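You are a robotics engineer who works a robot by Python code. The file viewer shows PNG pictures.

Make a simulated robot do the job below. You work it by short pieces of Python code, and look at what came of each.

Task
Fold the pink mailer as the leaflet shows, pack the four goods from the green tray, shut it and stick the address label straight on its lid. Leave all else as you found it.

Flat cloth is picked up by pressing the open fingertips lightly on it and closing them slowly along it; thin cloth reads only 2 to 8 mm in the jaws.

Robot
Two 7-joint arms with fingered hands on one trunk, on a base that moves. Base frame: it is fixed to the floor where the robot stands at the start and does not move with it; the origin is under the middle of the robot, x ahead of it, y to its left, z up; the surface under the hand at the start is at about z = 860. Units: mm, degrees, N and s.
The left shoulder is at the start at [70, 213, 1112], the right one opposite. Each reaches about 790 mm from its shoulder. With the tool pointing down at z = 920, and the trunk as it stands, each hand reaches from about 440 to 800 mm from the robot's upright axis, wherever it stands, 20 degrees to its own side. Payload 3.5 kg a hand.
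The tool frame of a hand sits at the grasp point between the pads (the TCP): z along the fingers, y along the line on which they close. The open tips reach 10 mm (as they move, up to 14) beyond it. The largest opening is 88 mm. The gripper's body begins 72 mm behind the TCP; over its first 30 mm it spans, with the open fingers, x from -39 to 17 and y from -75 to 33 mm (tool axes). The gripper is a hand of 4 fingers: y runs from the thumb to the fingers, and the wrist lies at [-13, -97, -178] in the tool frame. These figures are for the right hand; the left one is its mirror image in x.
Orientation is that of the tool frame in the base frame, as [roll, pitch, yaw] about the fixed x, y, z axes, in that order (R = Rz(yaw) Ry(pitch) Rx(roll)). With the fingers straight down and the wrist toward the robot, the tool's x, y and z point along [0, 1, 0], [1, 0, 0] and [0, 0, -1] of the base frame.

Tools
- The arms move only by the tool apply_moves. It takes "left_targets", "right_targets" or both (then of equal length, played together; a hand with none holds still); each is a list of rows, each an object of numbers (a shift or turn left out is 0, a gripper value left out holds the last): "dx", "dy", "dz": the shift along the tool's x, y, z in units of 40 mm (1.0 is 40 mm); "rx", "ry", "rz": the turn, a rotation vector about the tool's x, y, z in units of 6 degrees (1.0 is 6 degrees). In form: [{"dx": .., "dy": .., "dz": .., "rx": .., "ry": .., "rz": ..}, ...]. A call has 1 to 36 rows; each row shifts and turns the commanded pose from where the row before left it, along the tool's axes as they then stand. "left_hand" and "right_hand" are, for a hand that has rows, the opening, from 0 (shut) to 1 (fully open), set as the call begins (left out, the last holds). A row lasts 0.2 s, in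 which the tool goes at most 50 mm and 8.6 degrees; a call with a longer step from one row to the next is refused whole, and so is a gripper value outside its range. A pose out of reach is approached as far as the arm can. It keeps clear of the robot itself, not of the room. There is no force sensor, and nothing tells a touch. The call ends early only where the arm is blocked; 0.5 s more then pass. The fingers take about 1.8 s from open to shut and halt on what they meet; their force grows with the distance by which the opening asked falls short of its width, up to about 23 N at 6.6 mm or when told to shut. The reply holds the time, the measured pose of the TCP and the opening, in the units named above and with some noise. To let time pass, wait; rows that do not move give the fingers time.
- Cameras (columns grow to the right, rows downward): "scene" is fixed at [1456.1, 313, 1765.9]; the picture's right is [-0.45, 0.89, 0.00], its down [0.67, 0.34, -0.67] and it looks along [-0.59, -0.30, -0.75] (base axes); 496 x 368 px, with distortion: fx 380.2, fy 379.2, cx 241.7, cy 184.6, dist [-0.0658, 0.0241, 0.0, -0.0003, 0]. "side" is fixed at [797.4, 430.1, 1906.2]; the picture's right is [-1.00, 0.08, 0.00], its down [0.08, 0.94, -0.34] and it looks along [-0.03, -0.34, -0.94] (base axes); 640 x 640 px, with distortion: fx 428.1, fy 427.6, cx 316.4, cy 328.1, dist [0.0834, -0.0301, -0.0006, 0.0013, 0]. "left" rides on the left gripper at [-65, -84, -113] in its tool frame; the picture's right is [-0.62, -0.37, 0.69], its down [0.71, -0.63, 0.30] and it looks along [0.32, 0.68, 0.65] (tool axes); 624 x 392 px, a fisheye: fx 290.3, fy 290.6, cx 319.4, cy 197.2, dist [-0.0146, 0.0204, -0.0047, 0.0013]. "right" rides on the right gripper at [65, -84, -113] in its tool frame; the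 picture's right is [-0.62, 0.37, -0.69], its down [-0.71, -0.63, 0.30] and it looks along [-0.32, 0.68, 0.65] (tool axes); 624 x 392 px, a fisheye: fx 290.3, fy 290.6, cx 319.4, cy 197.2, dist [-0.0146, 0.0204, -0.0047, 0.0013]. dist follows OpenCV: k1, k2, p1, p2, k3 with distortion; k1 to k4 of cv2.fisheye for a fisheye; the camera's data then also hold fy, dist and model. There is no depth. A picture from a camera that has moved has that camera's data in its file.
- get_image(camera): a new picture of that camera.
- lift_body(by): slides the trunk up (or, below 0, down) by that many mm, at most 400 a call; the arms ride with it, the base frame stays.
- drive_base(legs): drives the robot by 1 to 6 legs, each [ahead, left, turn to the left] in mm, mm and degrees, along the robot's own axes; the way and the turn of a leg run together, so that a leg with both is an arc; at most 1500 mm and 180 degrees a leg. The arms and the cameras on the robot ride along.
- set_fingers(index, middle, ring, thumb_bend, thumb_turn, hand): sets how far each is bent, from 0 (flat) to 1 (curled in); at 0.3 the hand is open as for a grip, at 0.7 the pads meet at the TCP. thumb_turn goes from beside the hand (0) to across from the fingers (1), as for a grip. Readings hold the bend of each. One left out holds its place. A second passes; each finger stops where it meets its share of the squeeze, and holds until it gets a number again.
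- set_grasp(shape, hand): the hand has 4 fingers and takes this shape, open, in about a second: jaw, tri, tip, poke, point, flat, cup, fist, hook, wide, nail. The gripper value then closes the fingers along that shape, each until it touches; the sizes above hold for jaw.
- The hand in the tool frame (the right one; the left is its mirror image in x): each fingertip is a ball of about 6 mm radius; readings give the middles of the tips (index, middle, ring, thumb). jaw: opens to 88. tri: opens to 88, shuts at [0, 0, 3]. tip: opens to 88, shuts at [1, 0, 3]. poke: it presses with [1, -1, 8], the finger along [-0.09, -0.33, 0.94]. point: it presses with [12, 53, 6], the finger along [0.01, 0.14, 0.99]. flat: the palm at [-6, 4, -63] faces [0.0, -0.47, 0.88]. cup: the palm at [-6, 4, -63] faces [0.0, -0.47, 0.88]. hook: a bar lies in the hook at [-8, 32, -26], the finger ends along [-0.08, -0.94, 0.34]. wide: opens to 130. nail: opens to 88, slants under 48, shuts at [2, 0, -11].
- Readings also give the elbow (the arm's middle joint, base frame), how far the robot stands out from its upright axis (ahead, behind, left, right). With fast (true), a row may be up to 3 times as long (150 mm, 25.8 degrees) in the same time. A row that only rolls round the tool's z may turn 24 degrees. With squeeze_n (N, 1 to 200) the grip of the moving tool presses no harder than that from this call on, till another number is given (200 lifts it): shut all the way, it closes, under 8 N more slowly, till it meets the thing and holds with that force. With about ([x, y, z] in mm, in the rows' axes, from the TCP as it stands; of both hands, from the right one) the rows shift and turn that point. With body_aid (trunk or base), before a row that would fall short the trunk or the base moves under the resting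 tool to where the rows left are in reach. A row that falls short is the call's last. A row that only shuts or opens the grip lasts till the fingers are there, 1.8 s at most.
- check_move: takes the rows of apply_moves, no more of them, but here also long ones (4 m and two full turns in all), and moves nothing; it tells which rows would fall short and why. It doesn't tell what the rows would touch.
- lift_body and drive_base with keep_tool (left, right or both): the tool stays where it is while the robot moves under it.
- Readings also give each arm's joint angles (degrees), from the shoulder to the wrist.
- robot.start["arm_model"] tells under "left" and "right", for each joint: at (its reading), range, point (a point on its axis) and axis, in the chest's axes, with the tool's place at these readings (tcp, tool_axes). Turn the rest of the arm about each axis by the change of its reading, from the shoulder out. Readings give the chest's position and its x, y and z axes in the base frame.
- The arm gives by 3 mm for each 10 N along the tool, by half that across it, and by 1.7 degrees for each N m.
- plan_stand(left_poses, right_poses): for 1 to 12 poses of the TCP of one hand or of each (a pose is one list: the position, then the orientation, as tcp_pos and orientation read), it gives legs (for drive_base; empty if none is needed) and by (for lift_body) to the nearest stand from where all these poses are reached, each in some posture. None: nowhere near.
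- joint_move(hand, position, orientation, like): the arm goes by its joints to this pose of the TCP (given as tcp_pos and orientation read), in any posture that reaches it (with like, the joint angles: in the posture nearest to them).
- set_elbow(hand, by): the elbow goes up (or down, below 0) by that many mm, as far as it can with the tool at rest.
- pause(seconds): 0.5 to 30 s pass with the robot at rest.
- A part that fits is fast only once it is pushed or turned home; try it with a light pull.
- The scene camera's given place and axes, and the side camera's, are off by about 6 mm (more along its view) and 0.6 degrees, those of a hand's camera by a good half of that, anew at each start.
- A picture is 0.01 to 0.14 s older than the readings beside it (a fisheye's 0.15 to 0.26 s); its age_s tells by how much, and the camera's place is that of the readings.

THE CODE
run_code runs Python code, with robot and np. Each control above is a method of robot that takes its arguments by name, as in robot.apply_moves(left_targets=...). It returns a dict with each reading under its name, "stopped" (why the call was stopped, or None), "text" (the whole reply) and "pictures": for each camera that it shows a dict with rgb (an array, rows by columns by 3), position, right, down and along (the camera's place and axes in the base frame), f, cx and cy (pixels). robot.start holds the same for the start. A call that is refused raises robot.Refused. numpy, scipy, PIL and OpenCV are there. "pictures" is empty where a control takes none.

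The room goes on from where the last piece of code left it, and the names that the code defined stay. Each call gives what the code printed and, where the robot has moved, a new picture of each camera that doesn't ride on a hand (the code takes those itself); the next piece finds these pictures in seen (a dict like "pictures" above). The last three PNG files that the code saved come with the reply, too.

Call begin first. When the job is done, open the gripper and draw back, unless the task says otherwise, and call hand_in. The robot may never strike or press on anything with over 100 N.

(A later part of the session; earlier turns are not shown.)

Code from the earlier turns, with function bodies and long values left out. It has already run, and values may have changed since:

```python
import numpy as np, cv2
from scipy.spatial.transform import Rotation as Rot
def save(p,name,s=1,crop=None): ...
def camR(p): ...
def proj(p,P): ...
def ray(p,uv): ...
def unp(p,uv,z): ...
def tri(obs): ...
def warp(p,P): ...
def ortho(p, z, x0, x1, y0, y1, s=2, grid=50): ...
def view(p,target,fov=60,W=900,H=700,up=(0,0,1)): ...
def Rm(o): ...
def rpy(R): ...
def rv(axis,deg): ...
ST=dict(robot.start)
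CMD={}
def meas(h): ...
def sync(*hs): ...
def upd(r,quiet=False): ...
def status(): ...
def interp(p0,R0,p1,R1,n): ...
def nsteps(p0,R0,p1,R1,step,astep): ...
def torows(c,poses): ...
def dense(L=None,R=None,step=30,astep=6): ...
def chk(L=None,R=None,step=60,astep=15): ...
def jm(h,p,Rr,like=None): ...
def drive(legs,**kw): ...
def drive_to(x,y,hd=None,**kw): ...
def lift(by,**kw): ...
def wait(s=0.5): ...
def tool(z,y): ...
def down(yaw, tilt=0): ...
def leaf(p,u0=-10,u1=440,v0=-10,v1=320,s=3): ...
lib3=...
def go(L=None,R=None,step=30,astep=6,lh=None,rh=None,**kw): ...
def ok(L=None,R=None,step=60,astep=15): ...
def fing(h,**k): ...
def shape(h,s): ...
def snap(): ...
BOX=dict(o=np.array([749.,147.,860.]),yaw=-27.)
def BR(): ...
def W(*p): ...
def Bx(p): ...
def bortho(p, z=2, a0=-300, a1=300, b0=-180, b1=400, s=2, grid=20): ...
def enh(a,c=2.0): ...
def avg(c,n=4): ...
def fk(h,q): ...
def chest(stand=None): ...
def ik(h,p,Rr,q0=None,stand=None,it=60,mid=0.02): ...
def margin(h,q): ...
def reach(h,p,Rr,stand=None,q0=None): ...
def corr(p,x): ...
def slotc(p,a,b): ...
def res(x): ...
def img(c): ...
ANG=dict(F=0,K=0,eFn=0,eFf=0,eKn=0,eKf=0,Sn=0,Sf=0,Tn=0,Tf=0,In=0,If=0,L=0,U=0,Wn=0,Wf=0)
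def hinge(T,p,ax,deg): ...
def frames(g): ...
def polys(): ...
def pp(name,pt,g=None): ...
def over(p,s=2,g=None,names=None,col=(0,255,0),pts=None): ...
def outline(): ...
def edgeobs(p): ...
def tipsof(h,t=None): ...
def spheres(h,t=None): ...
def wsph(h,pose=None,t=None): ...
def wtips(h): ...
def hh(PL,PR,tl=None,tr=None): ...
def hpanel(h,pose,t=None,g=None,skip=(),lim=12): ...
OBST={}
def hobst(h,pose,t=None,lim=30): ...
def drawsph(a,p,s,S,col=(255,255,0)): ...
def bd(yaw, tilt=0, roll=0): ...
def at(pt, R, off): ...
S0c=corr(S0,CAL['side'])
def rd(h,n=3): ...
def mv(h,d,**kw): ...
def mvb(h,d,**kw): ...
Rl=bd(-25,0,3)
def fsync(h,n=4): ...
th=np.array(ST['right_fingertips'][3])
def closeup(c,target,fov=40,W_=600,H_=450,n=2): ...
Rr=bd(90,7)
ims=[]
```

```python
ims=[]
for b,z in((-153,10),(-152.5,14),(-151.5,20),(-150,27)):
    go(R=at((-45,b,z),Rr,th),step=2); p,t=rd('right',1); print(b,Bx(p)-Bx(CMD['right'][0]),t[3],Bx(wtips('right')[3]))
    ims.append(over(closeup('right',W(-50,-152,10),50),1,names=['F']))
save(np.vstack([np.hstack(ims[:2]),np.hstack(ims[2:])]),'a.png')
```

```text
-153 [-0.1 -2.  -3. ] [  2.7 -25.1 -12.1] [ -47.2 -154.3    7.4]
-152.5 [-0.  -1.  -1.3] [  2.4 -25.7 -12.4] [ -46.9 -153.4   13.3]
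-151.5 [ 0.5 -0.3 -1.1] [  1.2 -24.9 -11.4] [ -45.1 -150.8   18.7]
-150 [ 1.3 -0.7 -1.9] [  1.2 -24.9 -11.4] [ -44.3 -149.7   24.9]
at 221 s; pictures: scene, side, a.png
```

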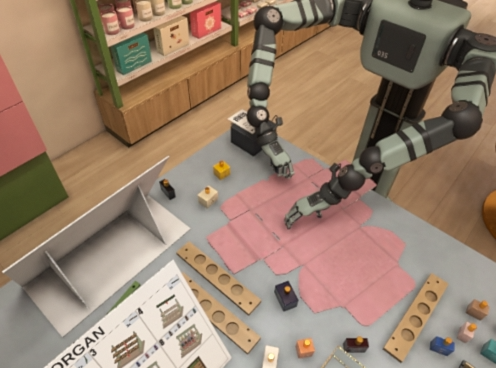

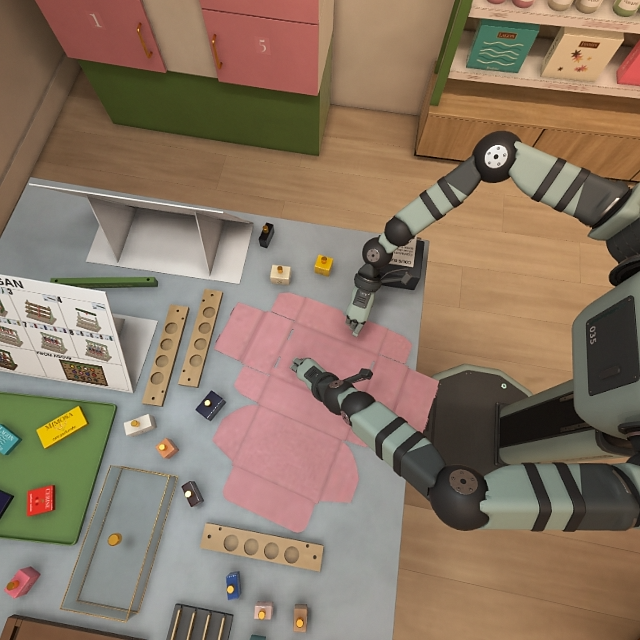

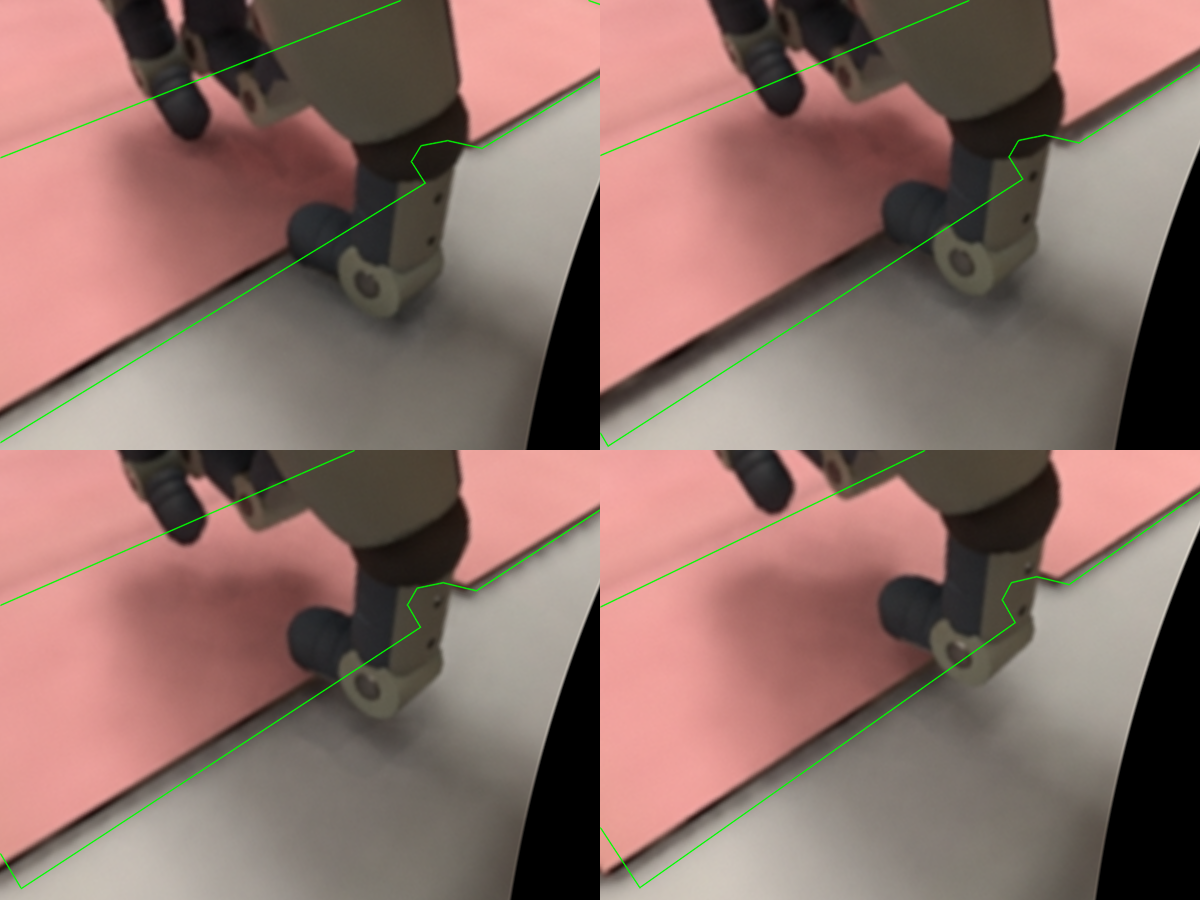

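```python
lib8=r'''
def pinkness(rgb):
    v=rgb.astype(np.float32); s=v.sum(-1)+20
    return ((v[...,0]-2*v[...,1]+v[...,2])/s).astype(np.float32)
def edgepts(names=None,sp=9):
    out=[]
    for n,L in polys().items():
        if names is not None and n not in names: continue
        L=np.array(L,float); pts=[];tg=[]
        for i in range(len(L)):
            a,b=L[i],L[(i+1)%len(L)]; l=np.linalg.norm(b-a)
            if l<14: continue
            for t in np.linspace(5,l-5,max(1,int(l/sp))): pts.append(a+(b-a)*t/l); tg.append((b-a)/l)
        if pts: out.append((n,np.c_[pts,np.ones(len(pts))],np.c_[tg,np.zeros(len(tg))]))
    return out
def allpts(E,g=None):
    F=frames(g or ANG)
    return W(np.vstack([p@F[n][:3,:3].T+F[n][:3,3] for n,p,t in E])), np.vstack([t@F[n][:3,:3].T for n,p,t in E])@BR().T
def modelmask(p,s=2):
    m=np.zeros((p['rgb'].shape[0]*s,p['rgb'].shape[1]*s),np.uint8)
    for n,L in polys().items():
        X=pp(n,L); X=np.vstack([np.linspace(X[i],X[(i+1)%len(X)],10) for i in range(len(X))]); u=proj(p,W(X)); u=u[u[:,0]>-3000]
        if len(u)>2: cv2.fillPoly(m,[np.round((u+0.5)*s-0.5).astype(np.int32)],1)
    return cv2.morphologyEx(m,cv2.MORPH_CLOSE,np.ones((5,5),np.uint8))
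def robotmask(p):
    m=np.zeros(p['rgb'].shape[:2],np.uint8); c,C=chest()
    for h in('left','right'):
        S=list(wsph(h)); P=fk(h,ST[h+'_joint angles'])[2]@C.T+c
        for i,j in((1,3),(3,4),(4,6)):
            for t in np.linspace(0,1,8): S.append(np.r_[P[i]*(1-t)+P[j]*t,52])
        for q in S:
            u=proj(p,q[:3]); d=np.linalg.norm(q[:3]-p['position'])
            if u.min()>-3000 and d>q[3]+25: cv2.circle(m,tuple(np.round(u).astype(int)),int((q[3]+3)/d*p['f'])+2,1,-1)
    return m
def grab(cs=('side','scene','left','right')):
    out={}
    for c in cs:
        p=img(c); p['rm']=robotmask(p); out[c]=p
    return out
def fit(PS,free=('x','y','yaw'),names=None,rng=(14,8,5),verbose=True):
    from scipy.optimize import least_squares
    E=edgepts(names); ps=list(PS.values()) if isinstance(PS,dict) else PS
    def getv(): return np.array([BOX['o']['xyz'.index(k)] if k in('x','y','z') else BOX['yaw'] if k=='yaw' else ANG[k] for k in free])
    def setv(v):
        o=BOX['o'].copy()
        for k,x in zip(free,v):
            if k in('x','y','z'): o['xyz'.index(k)]=x
            elif k=='yaw': BOX['yaw']=float(x)
            else: ANG[k]=float(x)
        BOX['o']=o
    v0=getv()
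    for rg in rng:
        X,T=allpts(E); obs=[]
        for p in ps:
            pk=pinkness(p['rgb']); mm=modelmask(p); u=proj(p,X); d=proj(p,X+T*2)-u; n=np.c_[-d[:,1],d[:,0]]; n/=np.linalg.norm(n,axis=1)[:,None]+1e-9
            sc=p['f']/np.linalg.norm(X-p['position'],axis=1); H_,W_=pk.shape; I=[];U=[]
            for i in range(len(X)):
                r=max(rg*sc[i],3.5)
                if not(r+1<u[i,0]<W_-r-2 and r+1<u[i,1]<H_-r-2): continue
                a=np.round((u[i]+n[i]*2+0.5)*2-0.5).astype(int); b=np.round((u[i]-n[i]*2+0.5)*2-0.5).astype(int)
                ma,mb=mm[a[1],a[0]],mm[b[1],b[0]]
                if ma==mb: continue
                nn=n[i]*(1 if mb else -1); t=np.linspace(-r,r,31); q=(u[i]+t[:,None]*nn).astype(np.float32)
                qi=np.round(q).astype(int)
                if 'rm' in p and p['rm'][qi[:,1],qi[:,0]].any(): continue
                if p['rgb'][qi[:,1],qi[:,0]].sum(-1).min()<25: continue
                v=cv2.remap(pk,q[None,:,0],q[None,:,1],cv2.INTER_LINEAR)[0]; hi,lo=v[:3].mean(),v[-3:].mean()
                if hi<0.07 or lo>0.045 or hi-lo<0.06: continue
                k=((v-lo)/(hi-lo)).clip(0,1).sum()*(t[1]-t[0])-r-(t[1]-t[0])/2
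                I.append(i); U.append(np.r_[u[i]+k*nn,nn])
            if I: obs.append((p,np.array(I),np.array(U),np.maximum(sc[I],1)))
        def rs(v):
            setv(v); X,_=allpts(E)
            return np.concatenate([((proj(p,X[I])-U[:,:2])*U[:,2:]).sum(1)/sc for p,I,U,sc in obs]+[(v-v0)*0.02])
        so=least_squares(rs,getv(),loss='cauchy',f_scale=max(0.7,rg/8)); setv(so.x)
    J=so.jac; sd=np.sqrt(np.diag(np.linalg.inv(J.T@J+1e-6*np.eye(len(free)))))
    if verbose: print('fit',{k:(round(float(x),1),round(float(s),1)) for k,x,s in zip(free,so.x,sd)},'n',[len(o[1]) for o in obs],'med',round(float(np.median(np.abs(so.fun))),2))
def show(PS=None,target=None,span=520,fov=100,name='a.png',ov=True,pts=None,hand=True):
    PS=PS or grab(); target=W(0,40,50) if target is None else np.array(target,float); ims=[]
    for c in('side','scene'):
        p=PS[c]; d=np.linalg.norm(target-p['position']); v=view(p,target,np.degrees(2*np.arctan(span/2/d))*1.15,624,560,up=BR()[:,0] if c=='side' else (0,0,1))
        ims.append(over(v,1,pts=pts) if ov else v['rgb'])
    out=[np.hstack(ims)]
    if hand and 'left' in PS and 'right' in PS: out.append(np.hstack([over(PS[c],1,pts=pts) if ov else PS[c]['rgb'] for c in('left','right')]))
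    save(np.vstack(out),name)
'''
open('lib8.py','w').write(lib8); exec(lib8)
PS=grab(); fit(PS)
mv('left',(0,0,10)); wait()
Rl=bd(-20,-1.5,0)
go(L=at((10,40,12),Rl,(0,0,8))); wait()
for z in(6,4,2,0,-2,-4):
    go(L=at((10,40,z),Rl,(0,0,8))); p,t=rd('left',2); print(z,p-CMD['left'][0],t[:,2],t[:,1],Bx(wtips('left'))[:,2])
PS=grab(); fit(PS); show(PS)
```

```text
fit {'x': (746.2, 0.3), 'y': (147.5, 0.2), 'yaw': (-27.7, 0.1)} n [180, 167, 35, 88] med 0.25
6 [-0.3  0.3  0.8] [ 1.8  4.  -0.4  0.6] [ 49.2  50.5  49.6 -49.4] [11.6  9.3 13.7 15.4]
4 [ 0.1 -0.5  1.5] [ 1.8  2.9 -0.4  0.6] [ 49.2  50.   49.6 -49.4] [10.1  8.9 12.2 13.5]
2 [ 1.1 -0.3  4.3] [ 1.8  3.7 -0.4  0.6] [ 49.2  49.8  49.6 -49.4] [11.8  9.9 13.9 14.4]
0 [ 1.3 -0.5  6.1] [ 1.8  2.7 -0.4  0.6] [ 49.2  49.5  49.6 -49.4] [11.9 10.7 14.  13.7]
-2 [ 0.6 -1.2  6.7] [ 1.8  2.9 -0.4  0.6] [ 49.2  49.9  49.6 -49.4] [11.2 10.1 13.4 12.2]
-4 [ 0.5 -0.6  7.3] [ 1.8  3.2 -0.4  0.6] [ 49.2  50.9  49.6 -49.4] [ 9.9  8.5 12.1 10.7]
fit {'x': (746.3, 0.3), 'y': (147.9, 0.2), 'yaw': (-27.7, 0.1)} n [182, 173, 31, 84] med 0.26
at 232 s; pictures: scene, side, a.png
```

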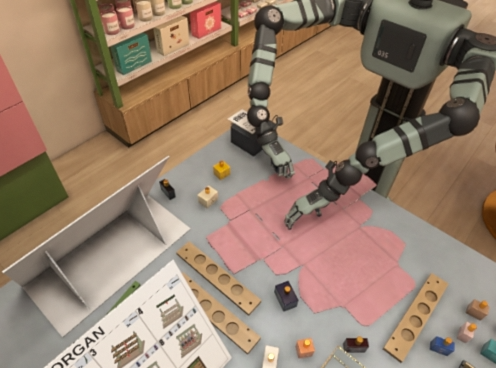

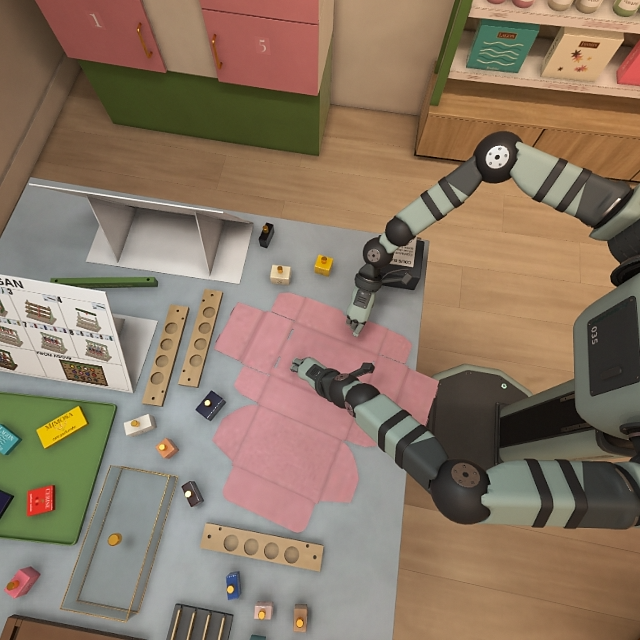

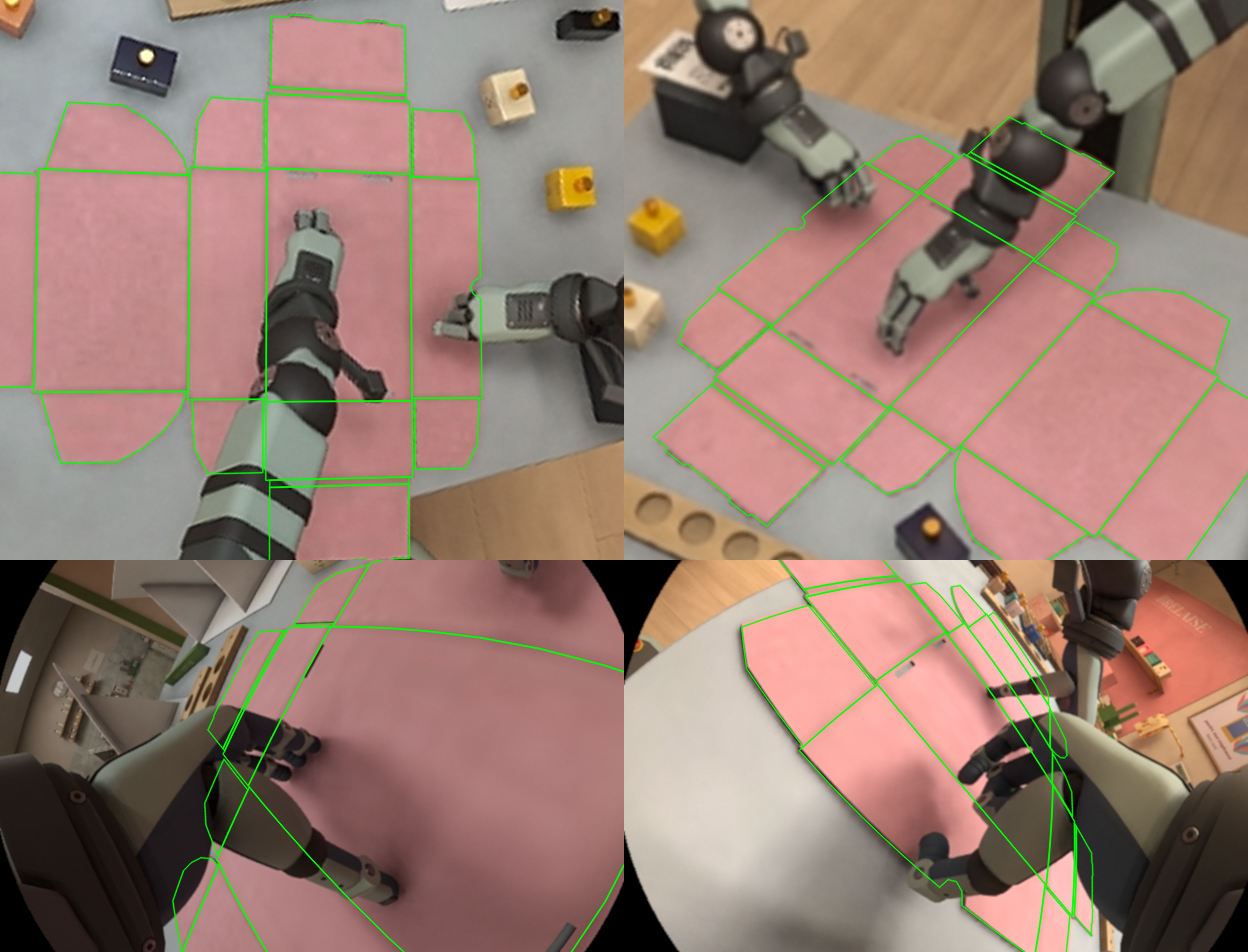

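```python
mv('left',(0,0,14)); wait()
Rl=bd(-20,2.5,0)
go(L=at((10,40,9),Rl,(0,0,8))); wait()
for z in(4,0,-3):
    go(L=at((10,40,z),Rl,(0,0,8))); p,t=rd('left',2); print(z,p-CMD['left'][0],t[:,2],t[:,1],Bx(wtips('left'))[:,2])
Rr=bd(90,7); a0=-32
go(R=[at((a0,-168,25),Rr,th),at((a0,-168,12),Rr,th)],step=10)
go(R=at((a0,-168,7.5),Rr,th),step=2); wait()
ims=[]
def snapR(tg,fov=50): 
    ims.append(over(closeup('right',tg,fov),1,names=['F']))
go(R=at((a0,-157,7.5),Rr,th),step=2); p,t=rd('right',2); print(Bx(p)-Bx(CMD['right'][0]),t[3],Bx(wtips('right')[3])); snapR(W(a0,-150,15))
for ang in(6,13,20):
    t_=np.radians(ang); e=np.array([a0,-76-76.5*np.cos(t_),76.5*np.sin(t_)])
    go(R=at(e+[0,-3.5,7.5],Rr,th),step=2); p,t=rd('right',1); print(ang,Bx(p)-Bx(CMD['right'][0]),t[3],Bx(wtips('right')[3])); ANG['F']=ang; snapR(W(a0,-150,15))
save(np.vstack([np.hstack(ims[:2]),np.hstack(ims[2:])]),'a.png')
```

```text
4 [-0.  -0.3  1.7] [ 1.8  4.  -0.4  0.6] [ 49.2  49.9  49.6 -49.4] [14.  11.8 16.2 11. ]
0 [-0.1 -1.1  2.2] [ 1.8  3.6 -0.4  1. ] [ 49.2  50.1  49.6 -51. ] [10.3  8.9 12.5  7.1]
-3 [-0.  -1.4  4.9] [ 1.8  3.6 -0.4  1. ] [ 49.2  50.3  49.6 -51. ] [10.1  7.8 12.3  6.9]
[ 0.4 -1.8 -0.9] [  0.9 -25.7 -11.3] [ -31.9 -158.6    6.3]
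6 [ 1.7 -2.5 -0.9] [  2.5 -23.5 -12.3] [ -32.3 -155.8   15.4]
13 [-0.4  0.4  0.7] [  1.1 -25.  -11.9] [ -33.  -152.9   25.7]
20 [ 1.2 -0.6 -1.6] [  1.1 -25.  -11.9] [ -31.4 -151.2   32.4]
at 252 s; pictures: scene, side, a.png
```

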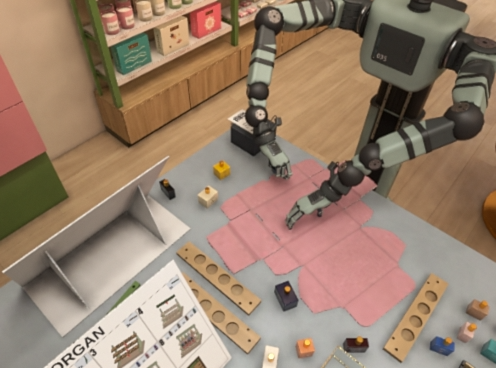

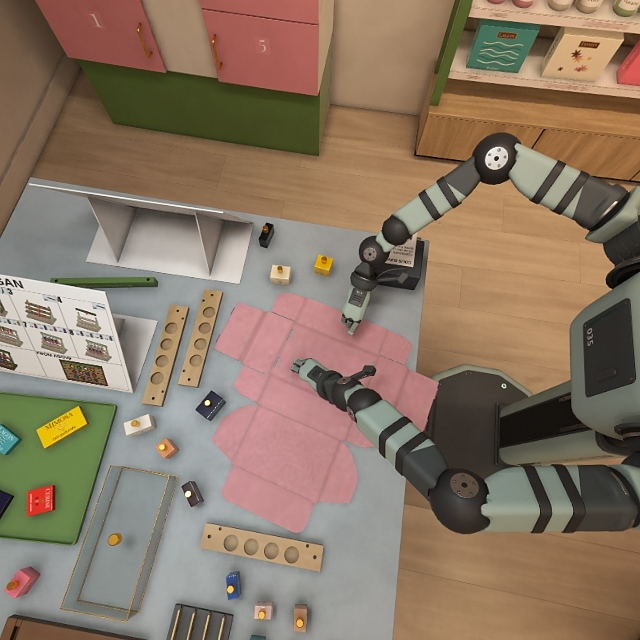

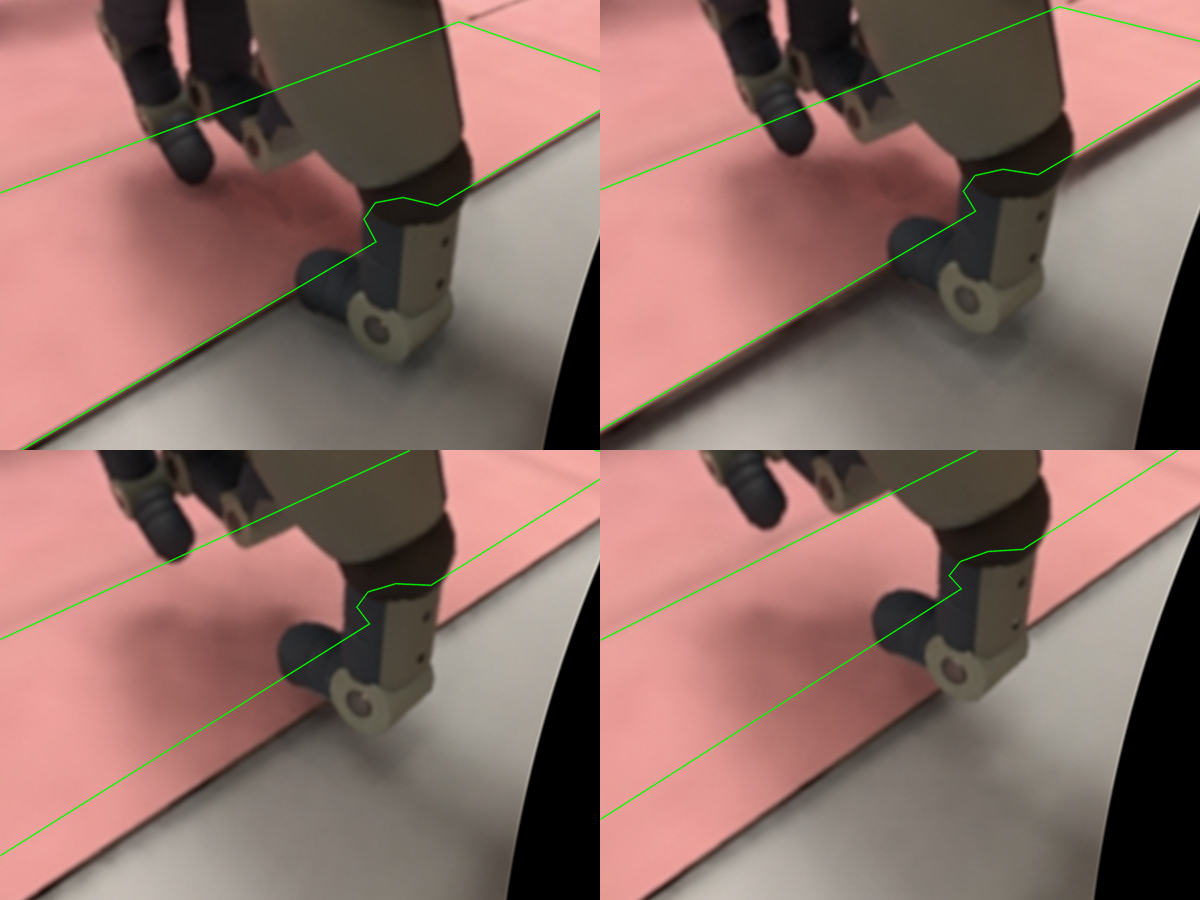

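```python
ANG['F']=0
mv('right',(0,0,130),step=40); mv('left',(0,0,60))
# table edge from the side camera
pts=[]
for y in list(range(-20,120,10))+list(range(400,700,15)):
    x0=425+(y+187)*0.26; xs=np.arange(x0-25,x0+25,0.5); v=warp(S0c,np.c_[xs,np.full_like(xs,y),np.full_like(xs,860)][None])[0].astype(float)
    d=(v[:,2]-v[:,0])/v.sum(1); a,b=d[:6].mean(),d[-6:].mean()
    if b-a>0.1: pts.append((y,xs[-1]-((d-a)/(b-a)).clip(0,1).sum()*0.5))
pts=np.array(pts); k=np.polyfit(pts[:,0],pts[:,1],1); TY=-np.degrees(np.arctan(k[0])); print(len(pts),k,TY,np.std(np.polyval(k,pts[:,0])-pts[:,1]))
TRm=rv([0,0,1],TY); UE=(np.array([k[1],0,0])@TRm)[0]; print('edge u',UE)
def T2W(u,v,z=860): return TRm@np.array([u,v,0.])+[0,0,z]
def W2T(p): return np.r_[(np.array(p,float)@TRm)[:2],p[2]]
print('box',W2T(BOX['o']),'robot',W2T(np.r_[ST['robot x, y, heading'][:2],0]))
for n,o in OBST.items(): print(n,W2T([o[0],o[1],0]))
b=T2W(-10,330); drive_to(b[0],b[1],TY); fsync('left'); fsync('right'); status()
```

```text
33 [  0.3 471.3] -14.94820272256481 0.5921524368593725
edge u 455.38652371409364
box [682.9 335.4 860. ] robot [ 76.4 314.1   0. ]
yellow [730.   68.6   0. ]
cream [838.4 116.2   0. ]
disp [543.2  39.5   0. ]
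navy [929.5 488.3   0. ]
black [908.9  -0.6   0. ]
leaflet [1174.3   59.9    0. ]
organ [1363.9  415.9    0. ]
board1 [1012.5  316.9    0. ]
board2 [1087.2  378.2    0. ]
board3 [752.  757.6   0. ]
brown [930.3 683.1   0. ]
orange [1014.6  600.     0. ]
white [1092.8  558.8    0. ]
glass [1053.   793.5    0. ]
base [73.0, 326.1, -14.9]
left [695.1 220.8 923.7] [177.5  -0.1  43. ] gap 85.3 err [-0.1  0.1  0.1] j [ 96  22  62  77  30   6 -65] elb [ 498  521 1241]
right [ 583.    93.  1014.3] [173.2   0.  152.6] gap 37.8 err [0. 0. 0.] j [116  32  45  88  12 -32 -91] elb [ 289 -100 1315]
base [73.0, 326.2, -14.9] chest [81.8, 320.2, 1222.2] t 262.9
at 263 s; pictures: scene, side
```

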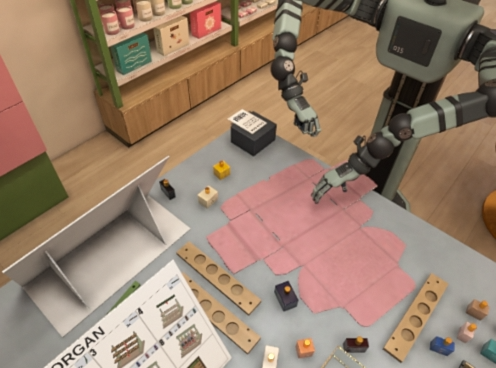

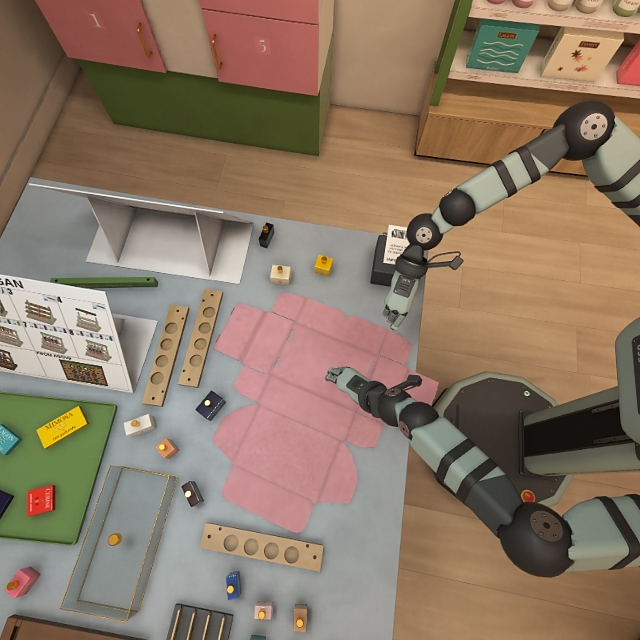

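```python
shape('right','point')
def slide(h,o_new,yaw_new,step=10,astep=2,n=6):
    o0=BOX['o'].copy(); y0=BOX['yaw']; wp={}
    for hh_ in ([h] if isinstance(h,str) else h):
        p,R=CMD[hh_]; wp[hh_[0].upper()]=[]
        for t in np.linspace(0,1,n+1)[1:]:
            Rz=rv([0,0,1],(yaw_new-y0)*t); o=o0+(np.array(o_new)-o0)*t
            wp[hh_[0].upper()].append((o+Rz@(p-o0),Rz@R))
    if not ok(**wp): return False
    r=go(step=step,astep=astep,**wp)
    if r: BOX['o']=np.array(o_new,float); BOX['yaw']=yaw_new
    return r
Rl=bd(-20,1.5,0)
go(L=at((25,35,12),Rl,(0,0,8))); go(L=at((25,35,-0.5),Rl,(0,0,8)),step=4); p,t=rd('left',2); print(p-CMD['left'][0],Bx(wtips('left'))[:,2])
slide('left',T2W(640,335),TY-5); wait(); PS=grab(); fit(PS,rng=(25,14,8,5)); print(W2T(BOX['o']))
slide('left',T2W(545,335),TY); wait(); PS=grab(); fit(PS,rng=(25,14,8,5)); print(W2T(BOX['o'])); show(PS)
```

```text
{'left hand out of reach, approached as far as the arm can': 'row 4 (row 4: the arm is stretched; short by 17.0 mm and 0.0 degrees)'}
[-13.1   6.9   8. ] [14.9 14.9 17.1 12.7]
fit {'x': (746.6, 0.2), 'y': (149.1, 0.2), 'yaw': (-28.1, 0.1)} n [177, 188, 42, 94] med 0.27
[682.9 336.6 860. ]
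fit {'x': (692.2, 4.0), 'y': (178.2, 2.3), 'yaw': (-29.1, 0.1)} n [36, 45, 27, 27] med 0.46
[622.8 350.8 860. ]
at 275 s; pictures: scene, side, a.png
```

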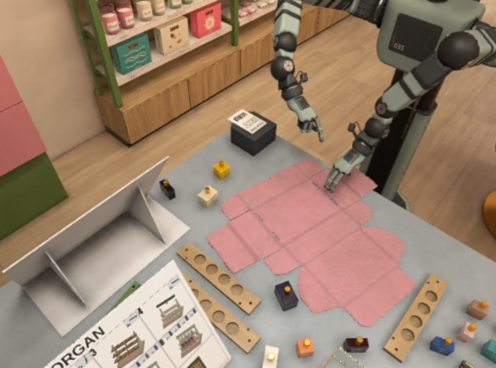

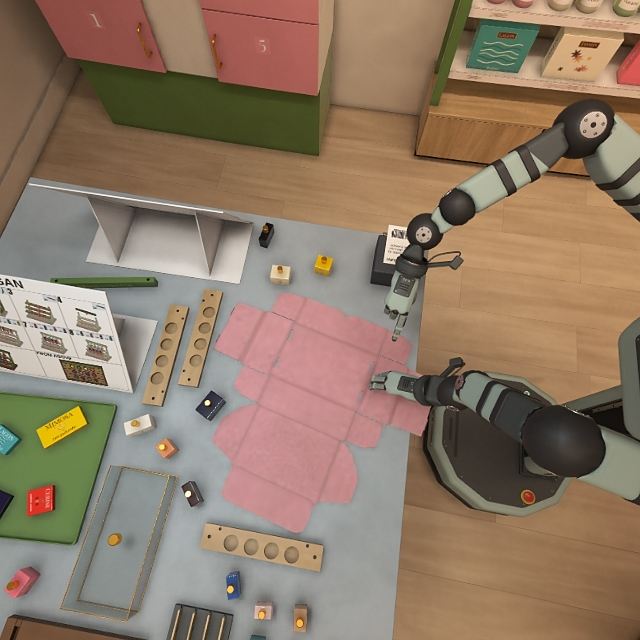

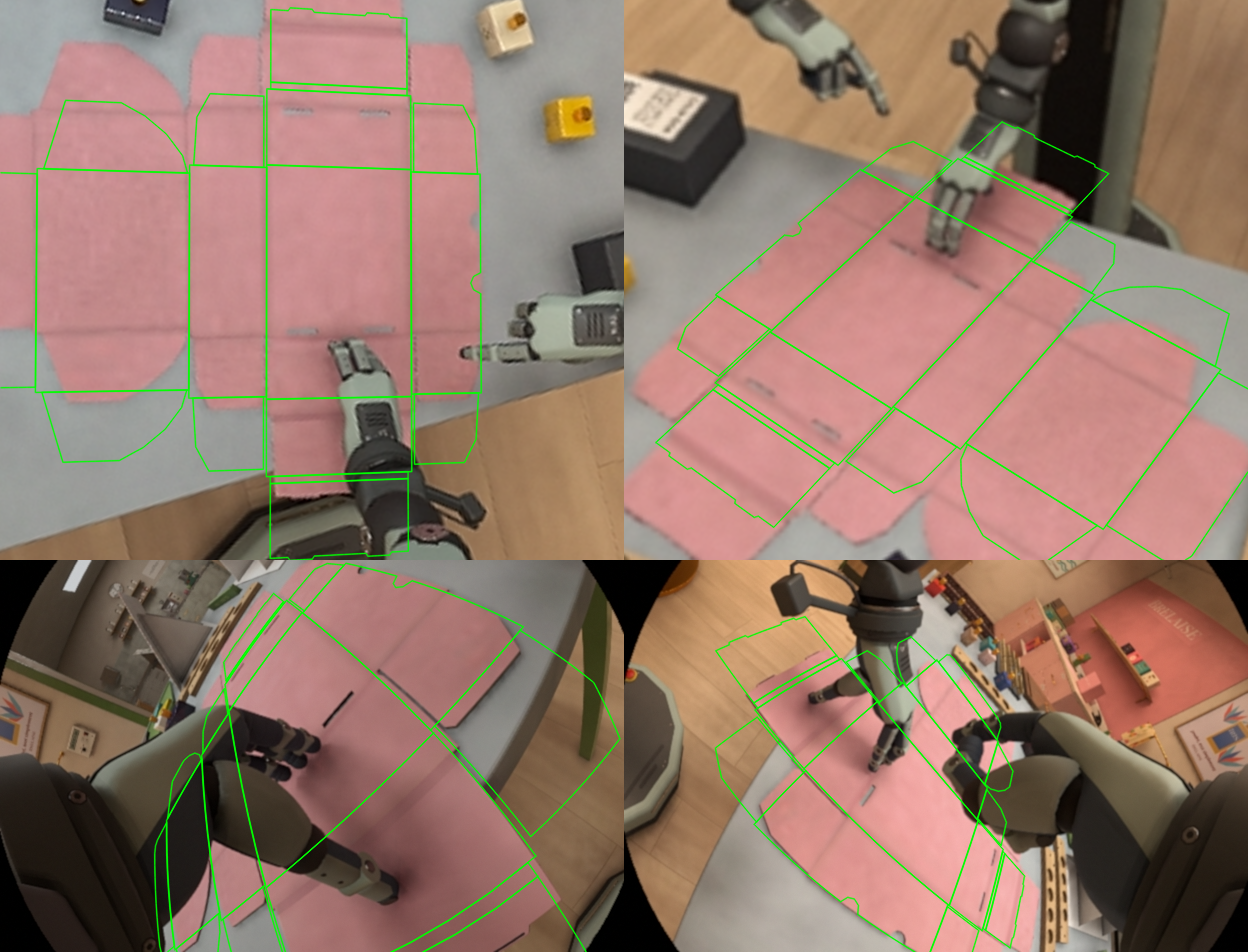

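```python
lib3=lib3.replace("""any('short' in k for k in extra):
            sync(*out.keys()); return False""","""any(('short' in k or 'reach' in k or 'block' in k) for k in extra):
            sync(*out.keys()); raise RuntimeError('move fell short')""").replace("KEYS0=set(robot.start.keys())","""KEYS0=set(robot.start.keys())|{"right joints allow a turn about the tool's z of","left joints allow a turn about the tool's z of"}""")
open('lib3.py','w').write(lib3); exec(lib3)
status()
mv('left',(0,0,150),step=30); mv('right',(0,0,100))
lift(-90); wait(1); fsync('left'); fsync('right')
BOX['o']=np.array([746.6,149.1,860]); BOX['yaw']=-28.1
PS=grab(); fit(PS); status()
Rl=bd(-20,1.5,0)
print(reach('left',*at((25,35,0),Rl,(0,0,8)),q0=ST['left_joint angles']),ok(L=at((25,35,0),Rl,(0,0,8))))
print(reach('left',*at((0,35,0),Rl,(0,0,8)),q0=ST['left_joint angles']),ok(L=at((0,35,0),Rl,(0,0,8))))
```

```text
left [584.4 222.7 874.8] [178.4  -0.1  62.9] gap 85.3 err [-14.4   8.    7.3] j [111  -5  28 101  23  28  -2] elb [ 461  402 1314]
right [ 581.5   91.6 1014.7] [173.2   0.  152.6] gap 0.0 err [-1.5 -1.4  0.4] j [114  32  46  88  12 -32 -92] elb [ 290 -100 1318]
base [73.0, 326.2, -14.9] chest [81.2, 320.0, 1232.3] t 275.5
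fit {'x': (746.7, 0.2), 'y': (148.8, 0.2), 'yaw': (-28.0, 0.0)} n [190, 191, 120, 96] med 0.29
left [584.4 222.6 935.2] [178.4  -0.1  62.9] gap 85.3 err [ 0.   0.  -0.1] j [135   2  36 112  30  12   0] elb [ 415  444 1334]
right [ 581.6   92.3 1026.4] [173.2   0.  152.6] gap 0.0 err [0. 0. 0.] j [126  33  48  88  18 -41 -86] elb [ 267  -95 1280]
base [73.0, 326.2, -14.9] chest [79.6, 319.8, 1140.9] t 284.9
(np.float64(-2.4073664783321806), array([ 87.8,  -8.5,  18.5,  15.4,  -0.1, -37.8, -31.1])) True
(21.305888751579783, array([ 99.1,  -1.7,  28.9,  42.2,   7.9, -23.7, -40.5])) True
at 285 s; pictures: scene, side
```

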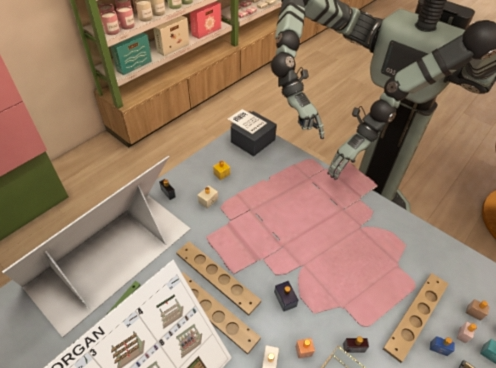

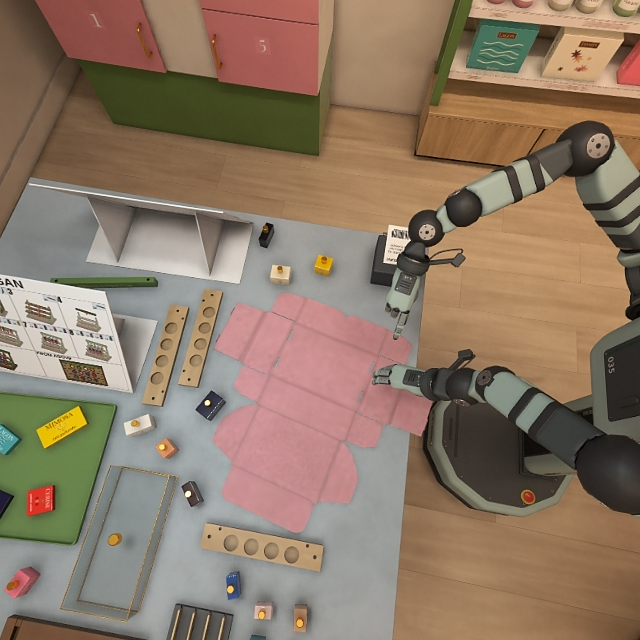

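```python
upd(robot.set_elbow(hand='left',by=-60)); status()
Rl=bd(-8,1.5,0)
go(L=[at((5,40,60),Rl,(0,0,8)),at((5,40,12),Rl,(0,0,8))]); go(L=at((5,40,-0.5),Rl,(0,0,8)),step=4); p,t=rd('left',2); print(p-CMD['left'][0],Bx(wtips('left'))[:,2])
slide('left',T2W(640,335),TY-7); wait(); PS=grab(); fit(PS,rng=(25,14,8,5)); print(W2T(BOX['o'])); show(PS); status()
```

```text
left [584.2 222.8 935.4] [178.4  -0.3  62.9] gap 85.3 err [-0.2  0.2  0.1] j [120  16  60 110  53  18 -11] elb [ 465  497 1270]
right [ 581.3   92.3 1026.2] [173.2   0.  152.6] gap 0.0 err [-0.3  0.  -0.2] j [126  33  48  88  18 -41 -86] elb [ 270  -96 1276]
base [73.0, 326.2, -14.9] chest [79.6, 319.8, 1140.5] t 286.1
[ 1.4 -0.3  3.8] [11.2 11.2 13.4  7.7]
fit {'x': (738.0, 0.2), 'y': (150.7, 0.2), 'yaw': (-27.8, 0.1)} n [177, 184, 35, 107] med 0.25
[674.1 335.9 860. ]
left [724.4 194.1 870.4] [178.1   0.1  60.2] gap 81.2 err [0.2 0.2 2.9] j [103   8  52  66  35   4 -39] elb [ 485  454 1191]
right [ 582.1   92.7 1024.9] [173.2   0.  152.6] gap 0.0 err [ 0.5  0.4 -1.5] j [126  33  48  88  18 -41 -86] elb [ 264  -92 1275]
base [73.0, 326.2, -14.9] chest [79.9, 320.5, 1139.2] t 293.0
at 293 s; pictures: scene, side, a.png
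```

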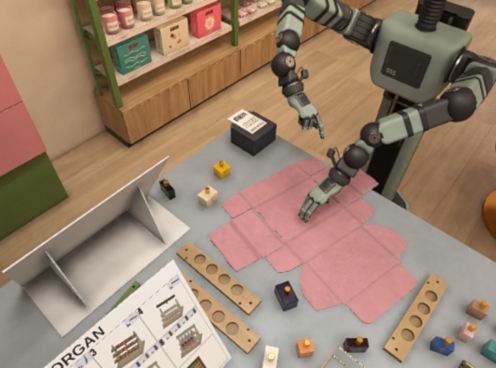

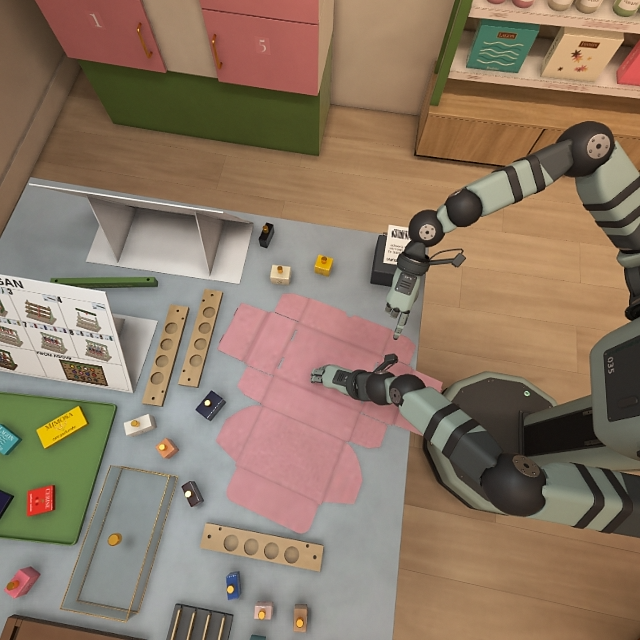

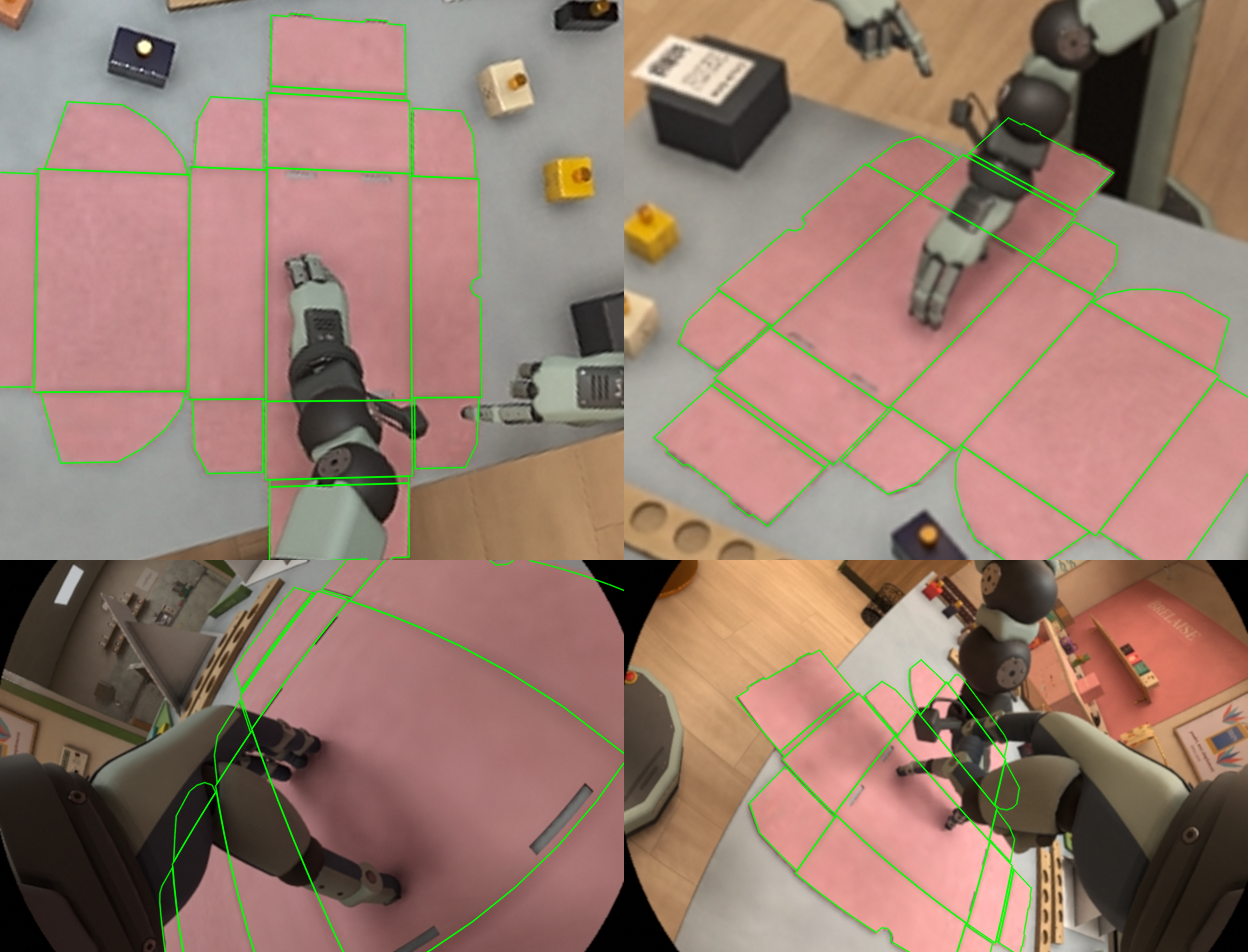

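```python
mv('left',(0,0,50)); 
for h in('left','right'):
    shape(h,'jaw'); fing(h,index=0.22,middle=0.22,ring=0.22,thumb_bend=0.0,thumb_turn=0.75); wait(1); print(ST[h+'_fingertips'])
tl=np.array(ST['left_fingertips']); tr=np.array(ST['right_fingertips'])
for tilt in (-20,-10,0,10,20):
    R_=bd(0,tilt); print(tilt,(tl@R_.T)[:,2],(tr@R_.T)[:,2])
```

```text
[[-5.6, 56.0, -0.4], [8.9, 61.2, 1.1], [23.7, 59.7, -3.7], [-33.1, -65.2, -11.4]]
[[7.3, 59.3, -2.1], [-9.2, 62.1, 1.1], [-24.5, 60.0, -3.5], [33.1, -65.5, -12.2]]
-20 [-18.8 -22.  -16.9  33.7] [-18.3 -22.3 -17.2  33.9]
-10 [ -9.1 -11.7  -6.7  23.2] [ -8.2 -11.9  -7.   23.4]
0 [ 1.  -1.1  3.7 11.9] [ 2.1 -1.1  3.5 12.2]
10 [11.   9.5 14.   0.3] [12.4  9.7 13.9  0.6]
20 [ 20.7  19.9  23.9 -11.4] [ 22.3  20.2  23.8 -10.9]
at 301 s; pictures: scene, side
```

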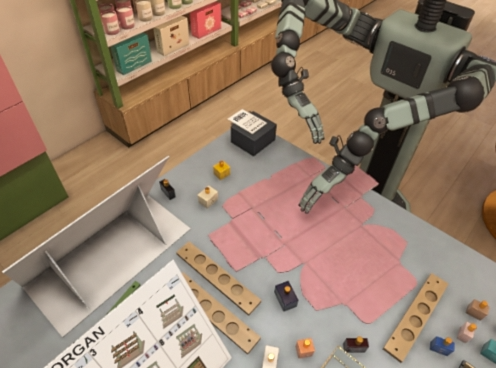

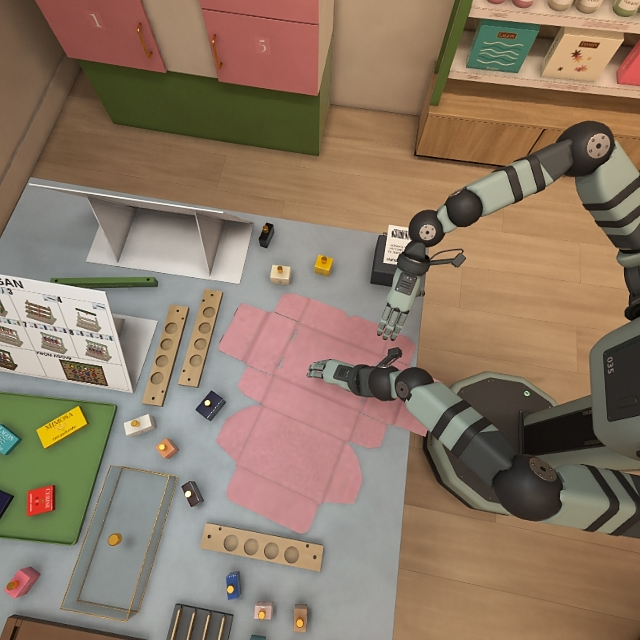

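```python
for h in('left','right'): shape(h,'flat')
wait(1)
tl=np.array(ST['left_fingertips']); tr=np.array(ST['right_fingertips']); print(tl,tr)
Rl=bd(5,0); Rr=bd(15,0)
def PLR(z): return dict(L=at((30,200,z),Rl,tl[1]),R=at((30,-50,z),Rr,tr[1]))
print(hh(*PLR(10).values()),hobst('left',PLR(10)['L']),hobst('right',PLR(10)['R']))
go(L=at((30,200,80),Rl,tl[1]),step=40)
if ok(**PLR(80)):
    go(**PLR(80),step=40); go(**PLR(16))
    for z in(11,9,7,5):
        go(**PLR(z),step=3); wait(); print(z,[(meas(h)[0]-CMD[h][0]) for h in('left','right')],[Bx(wtips(h))[:,2] for h in('left','right')])
```

```text
[[ -9.3  76.7 -15.7]
 [  9.4  89.2 -15.3]
 [ 26.8  81.6 -20.1]
 [-34.   47.4 -39.7]] [[  9.2  80.7 -20. ]
 [ -8.7  89.6 -17.5]
 [-26.5  82.2 -20.1]
 [ 34.5  47.1 -40.1]]
87.12213429431466 {'table': (4.0, 17)} {'table': (4.0, 17)}
11 [array([-0.5, -0.4, -0.3]), array([ 0.7,  0.1, -0.1])] [array([10.8, 10.4, 15.2, 35. ]), array([13.9,  9.3, 13.8, 33.9])]
9 [array([-0.1,  0.9, -1.8]), array([ 1. ,  0.6, -0.2])] [array([ 7.5,  7. , 11.8, 31.6]), array([12. ,  7.3, 11.8, 31.9])]
7 [array([-0.3,  0.4, -0.6]), array([ 1.3,  0.3, -0.2])] [array([10.9,  8.3, 11.2, 31. ]), array([10.5,  6.3, 10.5, 30.1])]
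5 [array([-0.4,  0.4,  0.9]), array([1.9, 0.3, 1.3])] [array([10.2,  8.9, 11.4, 30.8]), array([10.4,  6.3, 10.4, 29.8])]
at 315 s; pictures: scene, side
```

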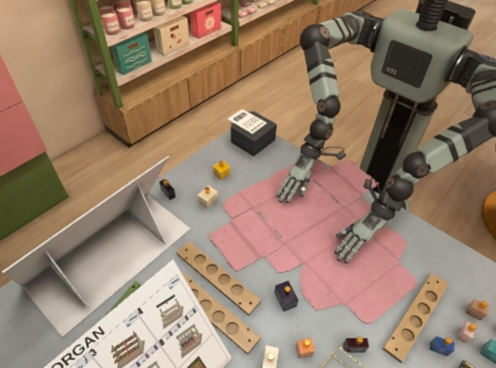

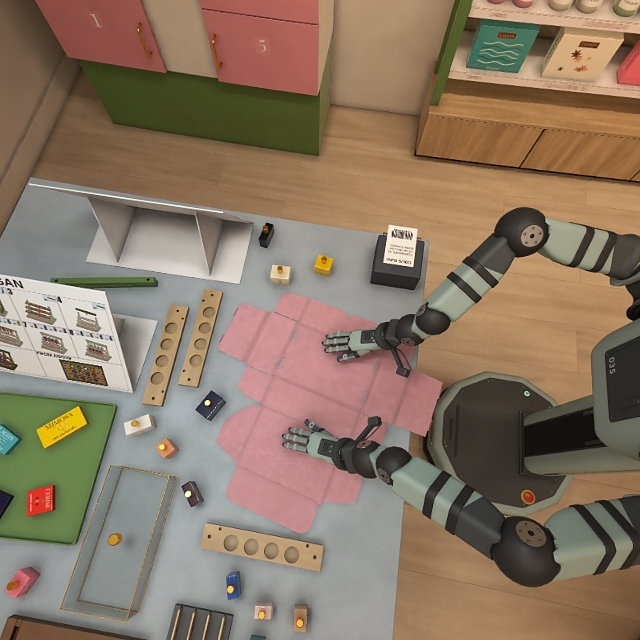

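```python
go(**PLR(4),step=3); wait()
slide(['left','right'],T2W(635,335),TY-8); wait(); PS=grab(); fit(PS,rng=(25,14,8,5)); print(W2T(BOX['o'])); show(PS); status()
```

```text
fit {'x': (718.3, 0.3), 'y': (155.8, 0.3), 'yaw': (-26.2, 0.1)} n [162, 161, 39, 37] med 0.18
[653.8 335.8 860. ]
left [717.3 348.7 849.6] [179.4   0.5  72. ] gap 0.1 err [-0.5 -2.2  0.9] j [106  31  49  88  35  15 -37] elb [ 482  574 1200]
right [622.5 122.2 849.5] [179.1   0.1  82. ] gap 0.1 err [ 2.  -0.9  3. ] j [108  11  49  91  41  19 -18] elb [ 356   -6 1217]
base [73.0, 326.2, -14.9] chest [80.3, 321.1, 1141.8] t 318.4
at 318 s; pictures: scene, side, a.png
```

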